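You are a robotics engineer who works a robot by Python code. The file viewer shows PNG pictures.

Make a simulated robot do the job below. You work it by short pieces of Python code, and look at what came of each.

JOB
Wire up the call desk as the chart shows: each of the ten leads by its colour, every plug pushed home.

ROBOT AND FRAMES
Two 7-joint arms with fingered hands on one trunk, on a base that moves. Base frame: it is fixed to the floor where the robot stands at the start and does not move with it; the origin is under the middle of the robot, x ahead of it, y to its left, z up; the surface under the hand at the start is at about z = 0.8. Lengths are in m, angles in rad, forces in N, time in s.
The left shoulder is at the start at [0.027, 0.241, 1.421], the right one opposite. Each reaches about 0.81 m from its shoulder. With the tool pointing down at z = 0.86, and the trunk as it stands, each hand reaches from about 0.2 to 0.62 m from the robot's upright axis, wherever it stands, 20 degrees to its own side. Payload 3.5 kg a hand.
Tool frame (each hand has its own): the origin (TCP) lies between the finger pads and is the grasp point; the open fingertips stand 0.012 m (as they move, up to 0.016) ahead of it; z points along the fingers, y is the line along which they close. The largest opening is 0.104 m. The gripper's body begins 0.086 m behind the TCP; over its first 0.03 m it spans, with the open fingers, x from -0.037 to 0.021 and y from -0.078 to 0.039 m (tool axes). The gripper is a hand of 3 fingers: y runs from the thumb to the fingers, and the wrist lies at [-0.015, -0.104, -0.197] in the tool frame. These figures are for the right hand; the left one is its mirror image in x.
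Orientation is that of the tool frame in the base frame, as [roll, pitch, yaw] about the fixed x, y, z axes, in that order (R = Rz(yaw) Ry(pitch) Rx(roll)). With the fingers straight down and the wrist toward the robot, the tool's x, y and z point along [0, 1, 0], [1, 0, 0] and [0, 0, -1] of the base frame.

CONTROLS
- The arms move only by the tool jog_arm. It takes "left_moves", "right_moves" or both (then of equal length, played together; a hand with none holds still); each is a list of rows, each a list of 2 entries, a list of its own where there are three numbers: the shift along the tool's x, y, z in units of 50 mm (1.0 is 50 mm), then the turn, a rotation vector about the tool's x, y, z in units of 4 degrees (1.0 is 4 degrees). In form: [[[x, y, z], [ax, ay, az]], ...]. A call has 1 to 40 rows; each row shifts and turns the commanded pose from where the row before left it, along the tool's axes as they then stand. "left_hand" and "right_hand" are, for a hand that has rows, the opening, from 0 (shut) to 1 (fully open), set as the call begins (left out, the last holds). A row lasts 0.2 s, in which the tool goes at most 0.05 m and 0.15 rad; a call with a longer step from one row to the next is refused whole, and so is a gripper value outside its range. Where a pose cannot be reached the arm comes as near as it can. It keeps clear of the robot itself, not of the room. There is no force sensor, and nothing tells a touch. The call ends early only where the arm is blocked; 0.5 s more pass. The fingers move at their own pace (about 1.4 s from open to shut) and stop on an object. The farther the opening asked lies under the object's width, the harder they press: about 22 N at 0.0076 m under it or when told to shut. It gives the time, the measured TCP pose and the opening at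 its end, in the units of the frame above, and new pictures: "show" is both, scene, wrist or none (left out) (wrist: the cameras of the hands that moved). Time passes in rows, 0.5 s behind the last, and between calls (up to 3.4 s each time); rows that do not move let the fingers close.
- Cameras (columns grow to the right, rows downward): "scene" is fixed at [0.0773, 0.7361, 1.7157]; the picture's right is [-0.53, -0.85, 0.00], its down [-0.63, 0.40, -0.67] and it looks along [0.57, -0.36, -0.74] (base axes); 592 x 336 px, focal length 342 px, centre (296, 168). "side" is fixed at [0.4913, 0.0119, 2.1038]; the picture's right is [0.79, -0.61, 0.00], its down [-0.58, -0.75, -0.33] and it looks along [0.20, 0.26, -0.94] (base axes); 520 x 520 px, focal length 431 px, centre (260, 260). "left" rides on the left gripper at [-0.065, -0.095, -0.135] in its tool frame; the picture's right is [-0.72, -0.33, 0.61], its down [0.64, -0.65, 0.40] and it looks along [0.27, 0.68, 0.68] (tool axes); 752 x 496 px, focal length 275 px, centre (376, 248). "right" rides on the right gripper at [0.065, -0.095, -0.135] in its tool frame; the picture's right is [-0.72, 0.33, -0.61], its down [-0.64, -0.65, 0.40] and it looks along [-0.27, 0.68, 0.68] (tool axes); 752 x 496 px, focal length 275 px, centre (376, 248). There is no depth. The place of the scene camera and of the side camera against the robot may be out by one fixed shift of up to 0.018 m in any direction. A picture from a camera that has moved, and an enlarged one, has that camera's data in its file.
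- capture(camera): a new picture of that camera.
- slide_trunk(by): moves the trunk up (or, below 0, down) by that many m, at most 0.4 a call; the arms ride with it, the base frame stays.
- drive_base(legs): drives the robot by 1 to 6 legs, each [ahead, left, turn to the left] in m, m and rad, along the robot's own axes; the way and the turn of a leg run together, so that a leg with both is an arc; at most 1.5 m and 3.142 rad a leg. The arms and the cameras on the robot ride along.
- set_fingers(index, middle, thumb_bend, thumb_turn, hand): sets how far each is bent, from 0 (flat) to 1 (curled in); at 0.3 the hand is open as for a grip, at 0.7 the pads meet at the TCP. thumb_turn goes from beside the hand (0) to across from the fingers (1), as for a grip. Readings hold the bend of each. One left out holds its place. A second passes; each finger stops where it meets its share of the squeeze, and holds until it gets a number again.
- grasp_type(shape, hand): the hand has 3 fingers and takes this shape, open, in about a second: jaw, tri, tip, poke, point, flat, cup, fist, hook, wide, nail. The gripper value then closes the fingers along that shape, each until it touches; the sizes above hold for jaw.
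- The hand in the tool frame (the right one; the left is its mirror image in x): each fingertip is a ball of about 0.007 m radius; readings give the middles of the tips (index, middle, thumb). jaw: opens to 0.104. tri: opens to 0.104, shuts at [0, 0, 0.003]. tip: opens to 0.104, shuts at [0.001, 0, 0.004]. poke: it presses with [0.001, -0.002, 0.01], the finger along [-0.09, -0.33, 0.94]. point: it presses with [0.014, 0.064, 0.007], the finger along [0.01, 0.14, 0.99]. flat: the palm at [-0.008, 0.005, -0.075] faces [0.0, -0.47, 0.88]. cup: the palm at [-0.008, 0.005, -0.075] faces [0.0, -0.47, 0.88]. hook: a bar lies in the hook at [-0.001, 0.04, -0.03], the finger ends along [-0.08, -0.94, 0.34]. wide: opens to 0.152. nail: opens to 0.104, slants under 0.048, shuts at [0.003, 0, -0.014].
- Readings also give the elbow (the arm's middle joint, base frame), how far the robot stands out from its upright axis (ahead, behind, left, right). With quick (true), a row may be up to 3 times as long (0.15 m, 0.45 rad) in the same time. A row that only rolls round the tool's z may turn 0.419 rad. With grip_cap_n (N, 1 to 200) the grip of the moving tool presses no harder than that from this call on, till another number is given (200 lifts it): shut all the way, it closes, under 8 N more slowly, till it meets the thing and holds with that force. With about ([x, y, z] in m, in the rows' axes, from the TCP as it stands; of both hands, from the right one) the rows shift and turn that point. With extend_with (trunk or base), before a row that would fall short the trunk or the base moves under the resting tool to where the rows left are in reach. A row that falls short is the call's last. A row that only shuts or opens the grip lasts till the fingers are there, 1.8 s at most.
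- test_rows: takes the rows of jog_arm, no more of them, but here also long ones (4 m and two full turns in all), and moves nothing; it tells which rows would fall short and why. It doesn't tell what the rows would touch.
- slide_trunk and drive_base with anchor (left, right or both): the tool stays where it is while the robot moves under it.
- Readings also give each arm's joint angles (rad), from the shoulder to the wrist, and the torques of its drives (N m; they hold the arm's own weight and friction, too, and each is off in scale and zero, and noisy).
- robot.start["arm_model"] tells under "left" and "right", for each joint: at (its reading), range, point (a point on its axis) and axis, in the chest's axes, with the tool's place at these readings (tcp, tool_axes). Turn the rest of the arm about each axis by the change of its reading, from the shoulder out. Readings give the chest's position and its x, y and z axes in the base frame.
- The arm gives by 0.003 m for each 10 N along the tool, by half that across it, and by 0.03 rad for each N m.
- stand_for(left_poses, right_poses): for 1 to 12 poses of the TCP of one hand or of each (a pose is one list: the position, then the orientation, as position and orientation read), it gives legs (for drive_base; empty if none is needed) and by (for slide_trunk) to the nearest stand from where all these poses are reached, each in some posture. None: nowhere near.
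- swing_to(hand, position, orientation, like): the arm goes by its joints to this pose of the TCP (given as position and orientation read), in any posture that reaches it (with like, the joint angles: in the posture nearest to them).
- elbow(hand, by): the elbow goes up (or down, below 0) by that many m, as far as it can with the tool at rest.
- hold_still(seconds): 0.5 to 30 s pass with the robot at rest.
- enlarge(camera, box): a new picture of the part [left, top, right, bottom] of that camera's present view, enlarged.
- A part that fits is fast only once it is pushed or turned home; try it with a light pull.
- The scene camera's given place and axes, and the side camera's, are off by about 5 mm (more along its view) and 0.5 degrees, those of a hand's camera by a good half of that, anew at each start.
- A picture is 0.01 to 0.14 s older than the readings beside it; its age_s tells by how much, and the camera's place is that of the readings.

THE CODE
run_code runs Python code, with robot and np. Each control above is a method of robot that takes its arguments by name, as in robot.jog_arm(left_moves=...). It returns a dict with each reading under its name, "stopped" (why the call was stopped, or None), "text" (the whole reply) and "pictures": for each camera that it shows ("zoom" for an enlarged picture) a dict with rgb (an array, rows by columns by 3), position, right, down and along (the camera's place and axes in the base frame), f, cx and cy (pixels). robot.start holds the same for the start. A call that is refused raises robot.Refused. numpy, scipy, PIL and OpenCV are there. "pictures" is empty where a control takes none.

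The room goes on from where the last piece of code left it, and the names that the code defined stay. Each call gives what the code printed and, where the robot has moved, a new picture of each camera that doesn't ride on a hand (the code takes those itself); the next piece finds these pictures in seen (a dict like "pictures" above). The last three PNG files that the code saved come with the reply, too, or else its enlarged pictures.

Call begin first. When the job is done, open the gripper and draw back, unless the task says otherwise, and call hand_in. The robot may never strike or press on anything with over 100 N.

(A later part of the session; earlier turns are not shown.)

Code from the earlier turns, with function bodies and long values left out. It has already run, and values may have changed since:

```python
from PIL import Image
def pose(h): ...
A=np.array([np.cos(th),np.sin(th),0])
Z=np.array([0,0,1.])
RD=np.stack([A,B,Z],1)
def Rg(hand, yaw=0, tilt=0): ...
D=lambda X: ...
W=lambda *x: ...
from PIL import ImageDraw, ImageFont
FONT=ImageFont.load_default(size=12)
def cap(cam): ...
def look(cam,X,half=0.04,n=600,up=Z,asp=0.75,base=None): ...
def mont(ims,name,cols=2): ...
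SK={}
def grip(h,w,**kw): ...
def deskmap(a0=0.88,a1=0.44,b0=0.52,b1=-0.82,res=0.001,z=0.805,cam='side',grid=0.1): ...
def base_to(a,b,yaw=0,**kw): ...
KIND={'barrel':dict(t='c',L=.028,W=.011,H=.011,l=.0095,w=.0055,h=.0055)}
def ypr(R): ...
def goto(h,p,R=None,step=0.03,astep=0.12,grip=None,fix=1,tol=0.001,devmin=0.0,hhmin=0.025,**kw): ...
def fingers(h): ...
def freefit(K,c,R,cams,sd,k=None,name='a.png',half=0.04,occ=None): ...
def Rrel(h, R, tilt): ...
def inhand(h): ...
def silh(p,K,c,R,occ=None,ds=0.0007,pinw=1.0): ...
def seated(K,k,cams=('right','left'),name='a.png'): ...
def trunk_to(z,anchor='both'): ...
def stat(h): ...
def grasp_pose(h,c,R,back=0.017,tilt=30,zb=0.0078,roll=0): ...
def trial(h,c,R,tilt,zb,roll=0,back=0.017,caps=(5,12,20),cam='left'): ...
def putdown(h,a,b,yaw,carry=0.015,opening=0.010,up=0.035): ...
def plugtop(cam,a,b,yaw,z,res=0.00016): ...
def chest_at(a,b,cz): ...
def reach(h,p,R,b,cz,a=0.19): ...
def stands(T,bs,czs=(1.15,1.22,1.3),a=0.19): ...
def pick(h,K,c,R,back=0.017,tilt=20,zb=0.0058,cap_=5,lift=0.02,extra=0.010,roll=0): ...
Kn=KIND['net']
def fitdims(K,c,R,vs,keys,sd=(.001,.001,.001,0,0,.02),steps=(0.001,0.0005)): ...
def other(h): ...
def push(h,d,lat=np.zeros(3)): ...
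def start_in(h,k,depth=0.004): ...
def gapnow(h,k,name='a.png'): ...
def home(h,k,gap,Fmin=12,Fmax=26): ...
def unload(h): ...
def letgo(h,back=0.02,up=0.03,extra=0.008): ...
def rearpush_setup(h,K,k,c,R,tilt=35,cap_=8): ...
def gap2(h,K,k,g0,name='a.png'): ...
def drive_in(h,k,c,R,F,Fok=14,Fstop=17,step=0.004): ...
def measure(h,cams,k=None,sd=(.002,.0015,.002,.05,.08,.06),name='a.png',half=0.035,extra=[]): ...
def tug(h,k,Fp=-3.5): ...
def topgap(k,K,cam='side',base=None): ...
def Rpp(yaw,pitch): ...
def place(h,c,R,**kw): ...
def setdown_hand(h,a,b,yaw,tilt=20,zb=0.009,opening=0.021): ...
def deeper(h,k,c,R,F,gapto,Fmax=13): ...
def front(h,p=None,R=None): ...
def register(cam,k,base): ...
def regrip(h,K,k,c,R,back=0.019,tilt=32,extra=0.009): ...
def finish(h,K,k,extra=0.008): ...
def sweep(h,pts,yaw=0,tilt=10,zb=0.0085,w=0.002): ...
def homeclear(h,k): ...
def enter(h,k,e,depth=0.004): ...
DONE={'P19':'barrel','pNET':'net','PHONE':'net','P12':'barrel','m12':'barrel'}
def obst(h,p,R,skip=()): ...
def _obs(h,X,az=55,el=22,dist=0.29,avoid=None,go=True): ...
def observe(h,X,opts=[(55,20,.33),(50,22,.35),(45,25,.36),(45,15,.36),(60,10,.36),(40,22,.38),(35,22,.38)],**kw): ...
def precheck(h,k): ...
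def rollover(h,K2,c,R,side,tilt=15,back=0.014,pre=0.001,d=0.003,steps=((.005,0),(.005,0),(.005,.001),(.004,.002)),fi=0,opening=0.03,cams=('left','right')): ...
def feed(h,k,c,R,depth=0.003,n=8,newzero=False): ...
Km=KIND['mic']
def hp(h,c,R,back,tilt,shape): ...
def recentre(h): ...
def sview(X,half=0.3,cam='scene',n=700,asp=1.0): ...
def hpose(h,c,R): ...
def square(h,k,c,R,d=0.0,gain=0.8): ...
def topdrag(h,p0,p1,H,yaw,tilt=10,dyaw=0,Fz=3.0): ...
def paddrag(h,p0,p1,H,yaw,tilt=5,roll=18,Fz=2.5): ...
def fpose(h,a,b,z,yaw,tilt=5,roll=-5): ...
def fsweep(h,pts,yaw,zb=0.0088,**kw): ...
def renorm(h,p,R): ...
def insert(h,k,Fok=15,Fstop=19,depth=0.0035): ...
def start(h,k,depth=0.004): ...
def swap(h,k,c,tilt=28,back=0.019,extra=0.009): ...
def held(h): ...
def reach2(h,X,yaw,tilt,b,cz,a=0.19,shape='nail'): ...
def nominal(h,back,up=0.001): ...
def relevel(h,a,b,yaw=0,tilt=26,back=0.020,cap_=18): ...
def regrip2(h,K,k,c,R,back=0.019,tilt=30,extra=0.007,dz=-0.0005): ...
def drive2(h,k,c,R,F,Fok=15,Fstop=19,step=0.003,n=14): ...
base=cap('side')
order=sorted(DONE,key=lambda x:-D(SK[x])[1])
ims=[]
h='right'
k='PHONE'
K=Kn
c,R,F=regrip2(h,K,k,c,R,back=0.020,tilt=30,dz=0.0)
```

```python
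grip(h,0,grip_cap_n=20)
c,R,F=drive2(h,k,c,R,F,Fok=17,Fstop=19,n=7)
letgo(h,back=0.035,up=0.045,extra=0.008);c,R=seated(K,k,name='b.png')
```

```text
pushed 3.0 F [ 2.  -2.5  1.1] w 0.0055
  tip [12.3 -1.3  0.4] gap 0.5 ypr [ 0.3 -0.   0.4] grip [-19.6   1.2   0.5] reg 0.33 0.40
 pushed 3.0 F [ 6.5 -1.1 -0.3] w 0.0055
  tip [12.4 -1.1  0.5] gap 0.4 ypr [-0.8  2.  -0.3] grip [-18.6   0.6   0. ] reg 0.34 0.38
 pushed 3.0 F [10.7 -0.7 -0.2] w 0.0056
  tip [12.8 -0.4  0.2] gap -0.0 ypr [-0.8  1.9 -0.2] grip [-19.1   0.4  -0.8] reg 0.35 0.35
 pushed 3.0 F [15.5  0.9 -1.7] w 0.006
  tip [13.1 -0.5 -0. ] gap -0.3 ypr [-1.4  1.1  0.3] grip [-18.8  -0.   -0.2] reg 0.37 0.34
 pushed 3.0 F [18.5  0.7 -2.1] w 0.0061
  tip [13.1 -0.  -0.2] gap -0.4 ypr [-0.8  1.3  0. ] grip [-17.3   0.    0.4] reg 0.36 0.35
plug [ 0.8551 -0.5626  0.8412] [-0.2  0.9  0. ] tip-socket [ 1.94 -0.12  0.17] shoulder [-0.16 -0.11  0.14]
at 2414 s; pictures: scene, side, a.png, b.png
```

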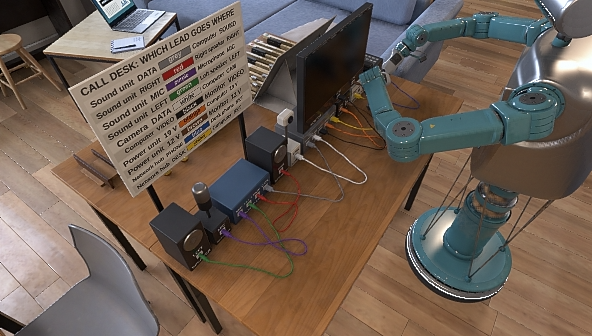

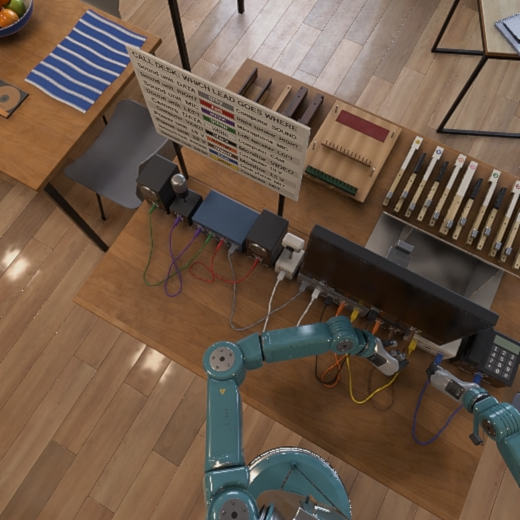

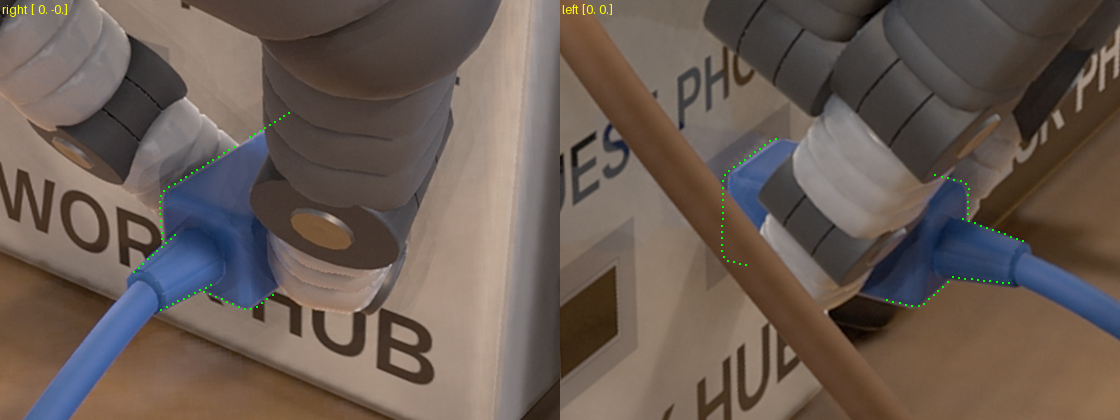

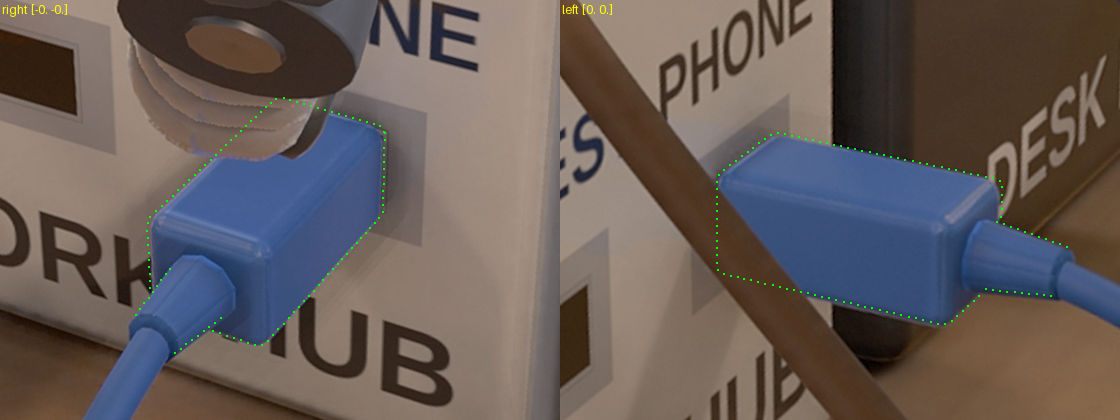

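```python
goto('right',W(0.70,-0.66,0.99),Rg('right',0,28),fix=0)
goto('left',W(0.58,-0.22,1.06),Rg('left',0,24),fix=0)
trunk_to(1.23)
GO=[(72,32,.40),(70,30,.38),(68,30,.40),(66,30,.38),(62,30,.38),(58,30,.38),(55,25,.36)]
def sideviews(x,ys):
    observe('right',SK[x],opts=GO);print(x,D(cap('right')['position']));out=[]
    for y in ys:
        im=Image.fromarray((255*(look('right',SK[y]-A*0.004,0.016,360)['rgb']/255.)**0.7).astype(np.uint8));ImageDraw.Draw(im).text((3,3),y,fill='yellow',font=FONT);out.append(im)
    goto('right',W(0.66,D(pose('right')[0])[1],max(1.03,pose('right')[0][2])),Rg('right',0,28),fix=0);return out
ims=sideviews('PHONE',['PHONE','DESK'])
base_to(0.18,-0.28)
ims+=sideviews('P19',['P19','mVIDEO','NET','c19'])
base_to(0.18,-0.10)
ims+=sideviews('CAM',['VIDEO','CAM','SOUND','cam'])
mont(ims,'a.png',4)
```

```text
chest [ 0.2362 -0.4677  1.2284]
PHONE [ 0.7534 -0.887   1.0545]
base at [ 0.1791 -0.2845] 0.7
P19 [ 0.7486 -0.6868  1.0543]
base at [ 0.1797 -0.099 ] 0.4
CAM [ 0.7498 -0.4896  1.0543]
at 2436 s; pictures: scene, side, a.png
```

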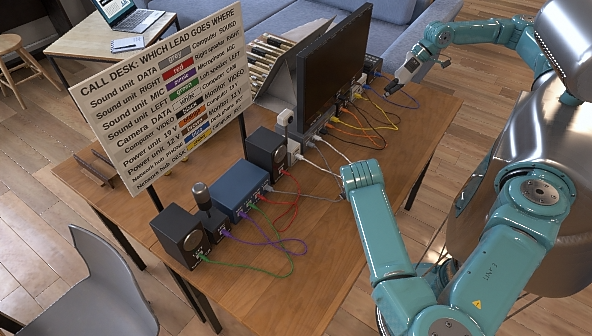

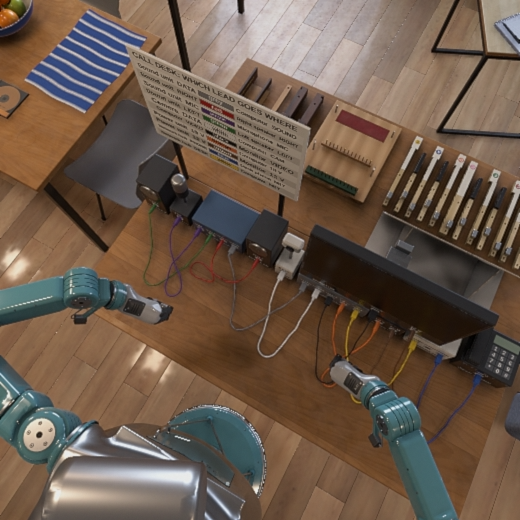

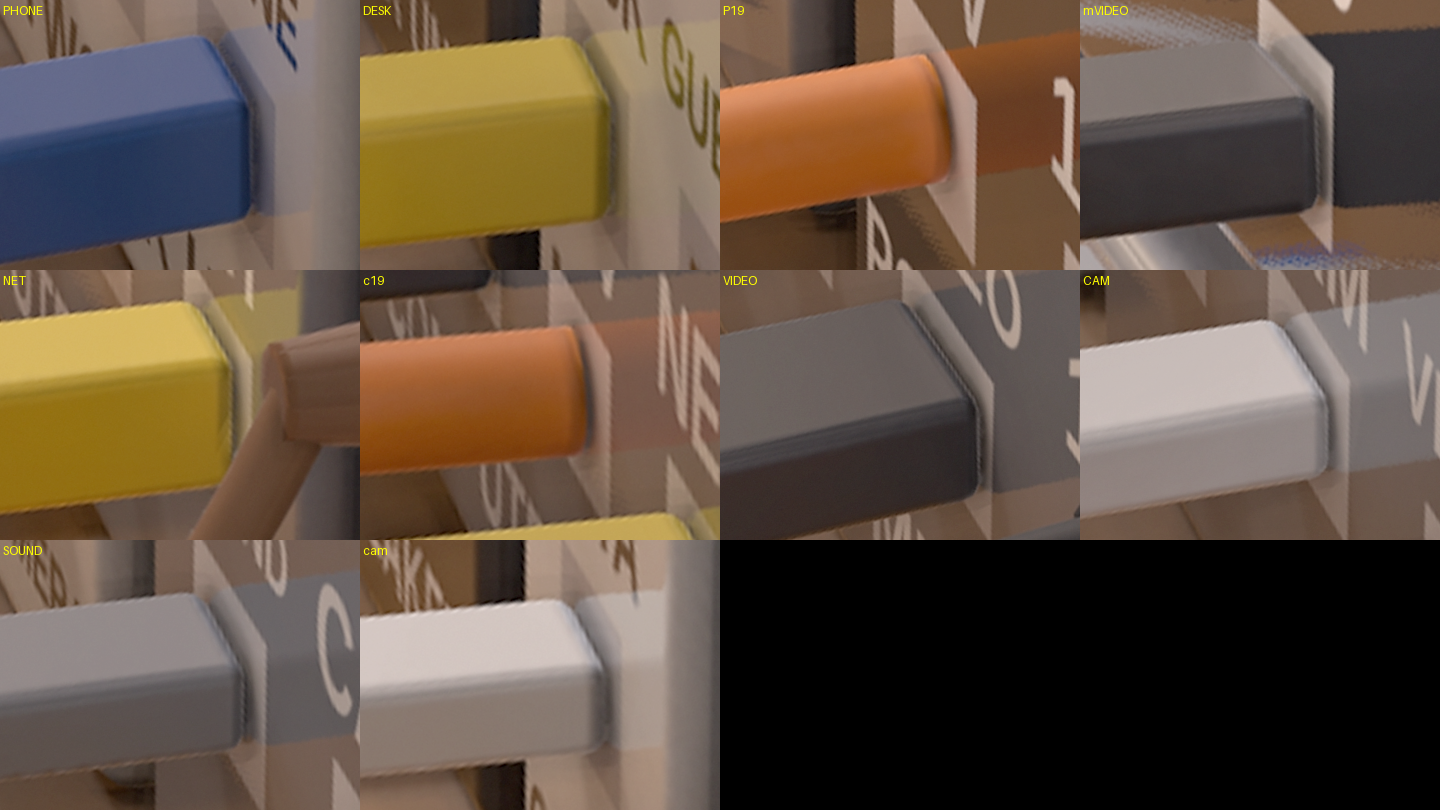

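```python
import inspect
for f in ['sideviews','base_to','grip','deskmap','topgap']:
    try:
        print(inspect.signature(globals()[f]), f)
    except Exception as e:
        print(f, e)
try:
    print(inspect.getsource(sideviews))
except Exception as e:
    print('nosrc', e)
print(DONE)
print({k:np.round(v,3).tolist() if hasattr(v,'__len__') else v for k,v in SK.items()})
r=robot.hold_still(seconds=0.5)
print(r['text'])
```

```text
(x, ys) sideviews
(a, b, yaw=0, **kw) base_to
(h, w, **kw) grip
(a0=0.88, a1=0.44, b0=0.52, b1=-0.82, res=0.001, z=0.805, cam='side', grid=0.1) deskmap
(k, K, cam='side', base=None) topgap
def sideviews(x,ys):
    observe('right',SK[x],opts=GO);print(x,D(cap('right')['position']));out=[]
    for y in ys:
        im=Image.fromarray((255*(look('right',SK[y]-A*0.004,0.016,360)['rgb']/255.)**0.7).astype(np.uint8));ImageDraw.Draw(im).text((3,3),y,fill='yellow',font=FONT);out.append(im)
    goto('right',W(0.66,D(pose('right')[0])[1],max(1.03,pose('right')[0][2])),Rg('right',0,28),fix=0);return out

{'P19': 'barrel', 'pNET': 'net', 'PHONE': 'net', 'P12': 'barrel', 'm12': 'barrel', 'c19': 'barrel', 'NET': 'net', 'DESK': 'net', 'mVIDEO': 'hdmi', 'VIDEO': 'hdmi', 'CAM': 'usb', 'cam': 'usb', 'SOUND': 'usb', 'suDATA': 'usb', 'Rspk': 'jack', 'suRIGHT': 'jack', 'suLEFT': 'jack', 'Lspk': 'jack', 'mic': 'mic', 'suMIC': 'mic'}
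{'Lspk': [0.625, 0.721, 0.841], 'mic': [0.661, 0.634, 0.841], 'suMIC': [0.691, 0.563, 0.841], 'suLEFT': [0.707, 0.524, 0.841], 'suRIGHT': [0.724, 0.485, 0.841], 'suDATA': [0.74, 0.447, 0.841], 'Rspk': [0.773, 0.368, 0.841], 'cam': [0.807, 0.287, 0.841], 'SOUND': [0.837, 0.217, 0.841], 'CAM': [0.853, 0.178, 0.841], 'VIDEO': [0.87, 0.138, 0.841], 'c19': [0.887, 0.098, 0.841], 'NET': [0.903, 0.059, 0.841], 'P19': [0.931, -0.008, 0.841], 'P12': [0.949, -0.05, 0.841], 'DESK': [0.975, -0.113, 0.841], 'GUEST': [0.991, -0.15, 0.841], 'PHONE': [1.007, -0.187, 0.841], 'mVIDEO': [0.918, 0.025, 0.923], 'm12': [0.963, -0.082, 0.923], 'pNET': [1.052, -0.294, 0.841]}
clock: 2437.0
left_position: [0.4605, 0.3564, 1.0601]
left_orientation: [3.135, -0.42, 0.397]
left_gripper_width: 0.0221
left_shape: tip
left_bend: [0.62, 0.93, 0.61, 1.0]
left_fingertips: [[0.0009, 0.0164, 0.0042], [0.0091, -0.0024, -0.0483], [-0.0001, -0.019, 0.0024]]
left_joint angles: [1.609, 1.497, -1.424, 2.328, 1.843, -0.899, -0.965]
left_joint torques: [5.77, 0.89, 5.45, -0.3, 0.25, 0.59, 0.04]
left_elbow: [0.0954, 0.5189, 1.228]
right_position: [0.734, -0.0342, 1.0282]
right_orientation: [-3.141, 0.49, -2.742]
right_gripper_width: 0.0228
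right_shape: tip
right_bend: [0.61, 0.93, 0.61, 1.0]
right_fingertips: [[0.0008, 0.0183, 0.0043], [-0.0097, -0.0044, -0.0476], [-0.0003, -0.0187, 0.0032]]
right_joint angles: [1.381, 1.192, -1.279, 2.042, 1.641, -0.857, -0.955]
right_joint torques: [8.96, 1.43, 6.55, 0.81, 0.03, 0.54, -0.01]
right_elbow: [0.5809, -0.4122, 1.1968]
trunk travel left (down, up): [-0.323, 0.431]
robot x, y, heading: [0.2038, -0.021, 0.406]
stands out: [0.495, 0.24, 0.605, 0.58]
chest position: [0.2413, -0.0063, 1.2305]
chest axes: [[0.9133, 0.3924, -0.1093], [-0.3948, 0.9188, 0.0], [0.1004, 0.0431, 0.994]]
at 2437 s; pictures: scene, side
```

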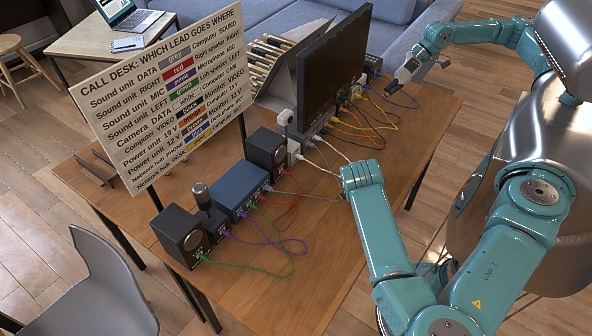

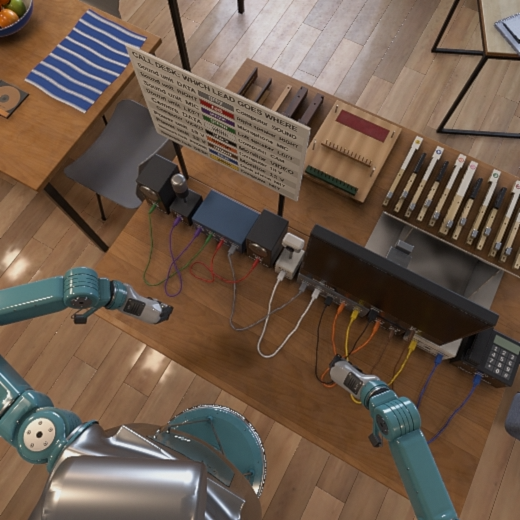

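```python
for k in SK: print(k,np.round(D(SK[k]),3))
r=robot.enlarge(camera='scene',box=[65,0,250,200])
Image.fromarray(r['pictures']['zoom']['rgb']).save('/tmp/chart_final.png')
print(GO)
```

```text
Lspk [0.855 0.422 0.841]
mic [0.855 0.328 0.841]
suMIC [0.855 0.25  0.841]
suLEFT [0.855 0.209 0.841]
suRIGHT [0.855 0.167 0.841]
suDATA [0.855 0.125 0.841]
Rspk [0.855 0.039 0.841]
cam [ 0.855 -0.049  0.841]
SOUND [ 0.855 -0.124  0.841]
CAM [ 0.855 -0.167  0.841]
VIDEO [ 0.855 -0.21   0.841]
c19 [ 0.855 -0.253  0.841]
NET [ 0.855 -0.296  0.841]
P19 [ 0.855 -0.368  0.841]
P12 [ 0.855 -0.414  0.841]
DESK [ 0.855 -0.482  0.841]
GUEST [ 0.855 -0.522  0.841]
PHONE [ 0.855 -0.562  0.841]
mVIDEO [ 0.856 -0.333  0.923]
m12 [ 0.855 -0.449  0.923]
pNET [ 0.855 -0.679  0.841]
[(72, 32, 0.4), (70, 30, 0.38), (68, 30, 0.4), (66, 30, 0.38), (62, 30, 0.38), (58, 30, 0.38), (55, 25, 0.36)]
at 2437 s; pictures: chart_final.png
```

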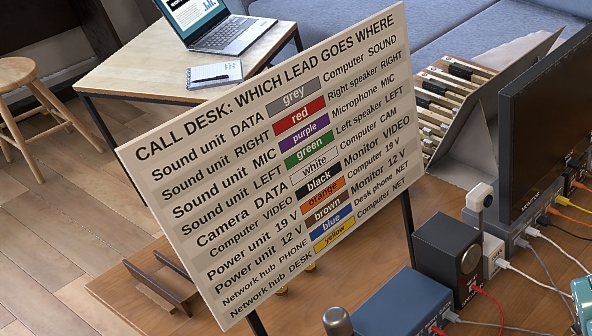

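```python
base_to(0.18,0.2)
ims=[]
try:
    ims+=sideviews('Rspk',['Rspk','suDATA'])
    ims+=sideviews('suRIGHT',['suRIGHT','suLEFT','suMIC'])
except Exception as e:
    print('err',repr(e))
if ims:
    w=sum(i.width for i in ims);h=max(i.height for i in ims)
    M=Image.new('RGB',(w,h));x=0
    for i in ims: M.paste(i,(x,0));x+=i.width
    M.save('/tmp/sv_left.png')
```

```text
base at [0.1794 0.1956] -0.2
Rspk [ 0.7508 -0.2823  1.0533]
suRIGHT [ 0.7528 -0.1561  1.0548]
at 2448 s; pictures: scene, side, sv_left.png
```

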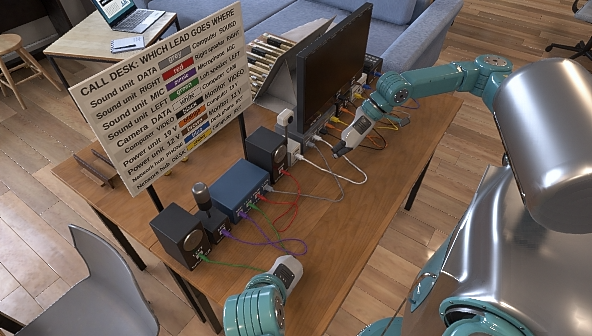

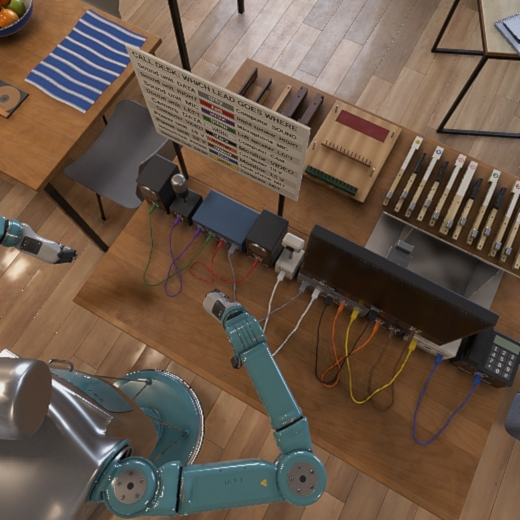

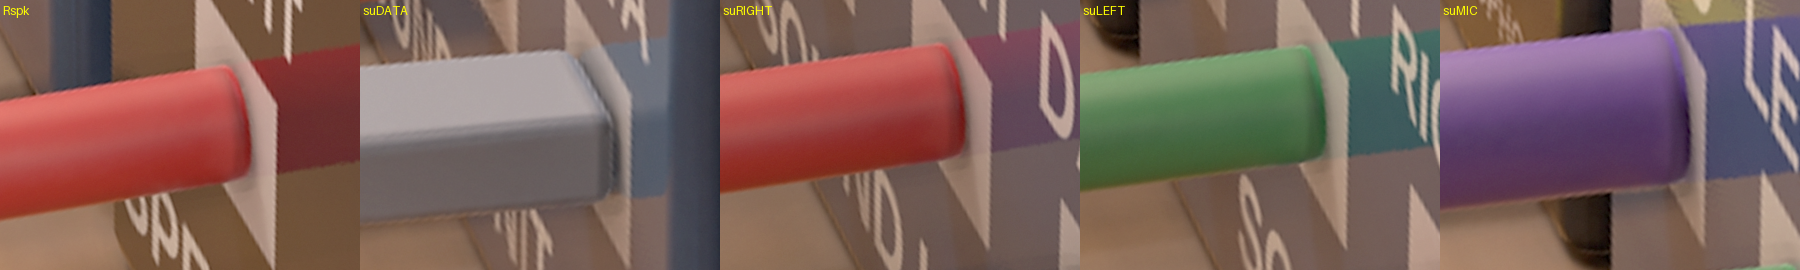

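```python
ims=[]
try:
    ims+=sideviews('mic',['mic','Lspk'])
except Exception as e:
    print('err',repr(e))
if ims:
    w=sum(i.width for i in ims);h=max(i.height for i in ims)
    M=Image.new('RGB',(w,h));x=0
    for i in ims: M.paste(i,(x,0));x+=i.width
    M.save('/tmp/sv_left2.png')
```

```text
mic [0.7506 0.0058 1.0523]
at 2452 s; pictures: scene, side, sv_left2.png
```

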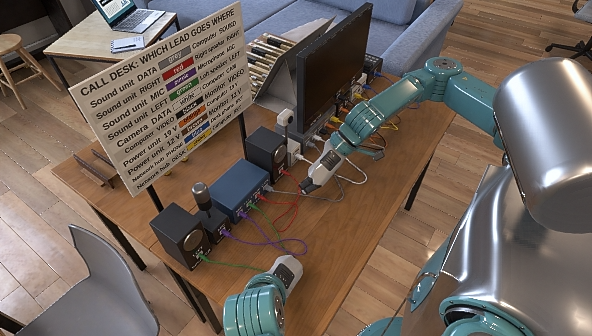

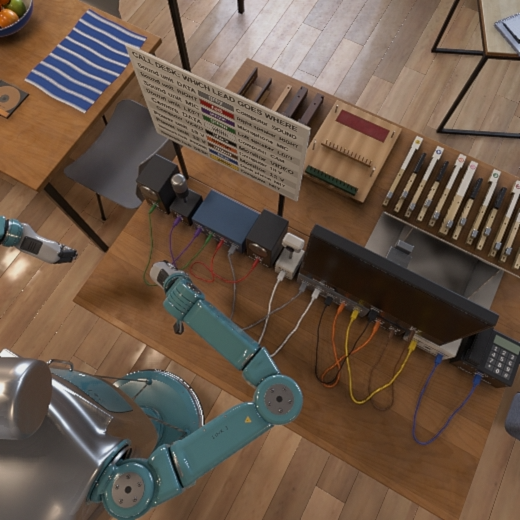

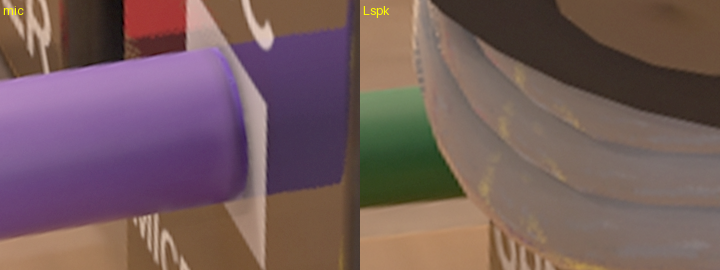

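```python
ims=[]
try:
    base_to(0.18,0.28)
    ims+=sideviews('Lspk',['Lspk'])
except Exception as e:
    print('err',repr(e))
if ims: ims[0].save('/tmp/sv_left3.png')
```

```text
base at [0.1841 0.2787] -0.3
Lspk [0.7517 0.1009 1.0522]
at 2457 s; pictures: scene, side, sv_left3.png
```

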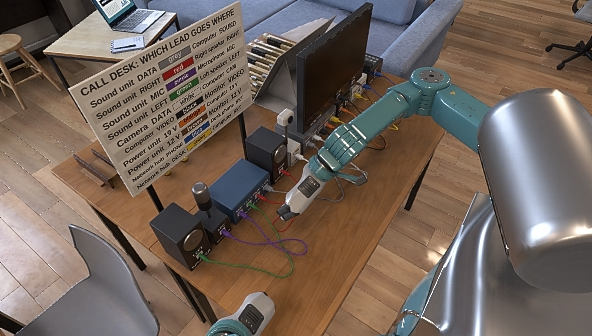

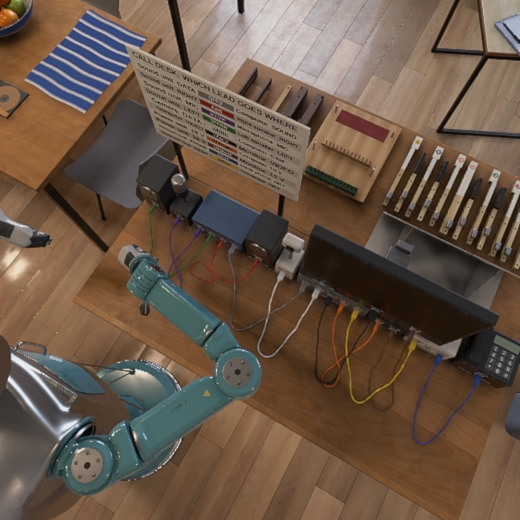

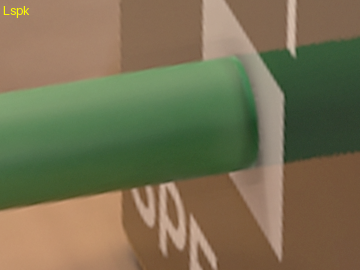

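```python
goto('right',W(0.58,0.0,1.06),Rg('right',0,28),fix=0)
grip('left',0.104);grip('right',0.104)
base_to(0.16,0.0)
r=base_to(0.0,0.0)
print(r['stopped'])
r=robot.hold_still(seconds=3)
print(r['left_gripper_width'],r['right_gripper_width'],D(r['left_position']),D(r['right_position']))
m=deskmap()
try:
    (m if isinstance(m,Image.Image) else Image.fromarray(m)).save('/tmp/final_map.png')
except Exception as e: print(type(m),e)
```

```text
base at [ 0.1593 -0.0025] 0.1
base at [-0.0054 -0.0028] -0.3
None
0.0914 0.0979 [0.3801 0.2444 1.0603] [ 0.393  -0.2796  1.0596]
at 2479 s; pictures: scene, side, final_map.png
```

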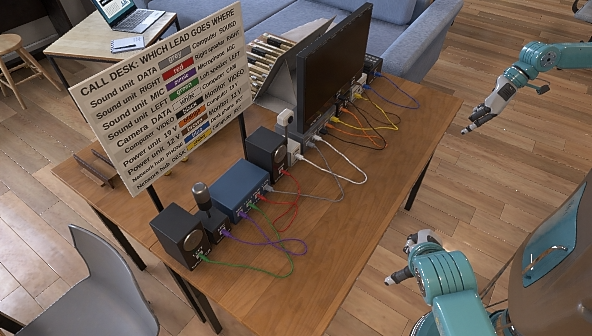

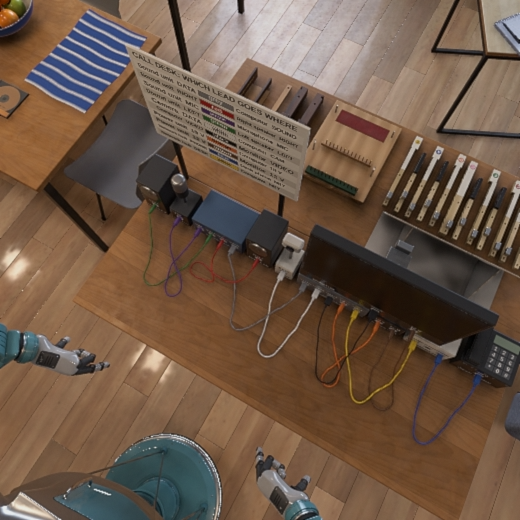

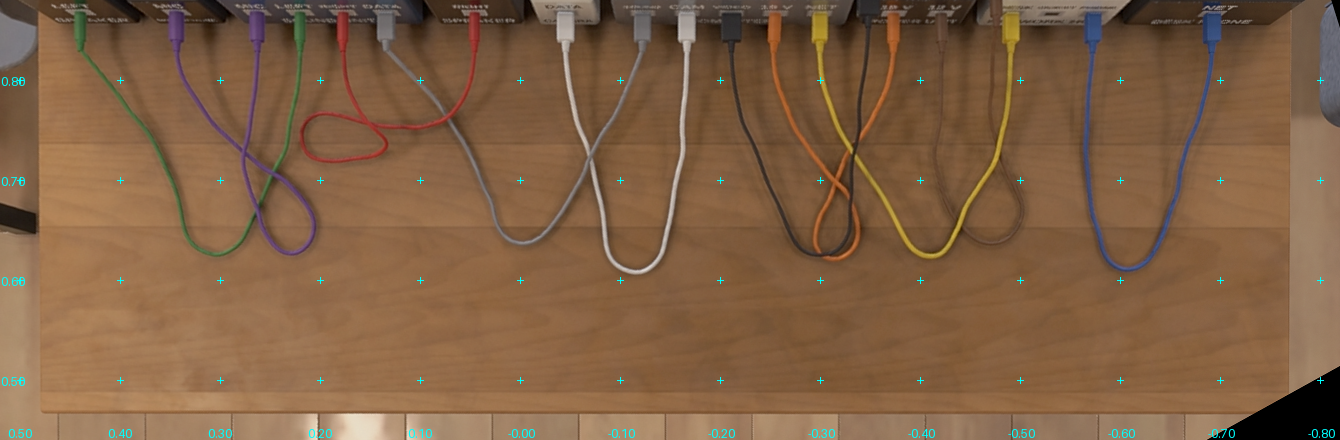

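Request:
hand_in()

```text
Handed in.
```

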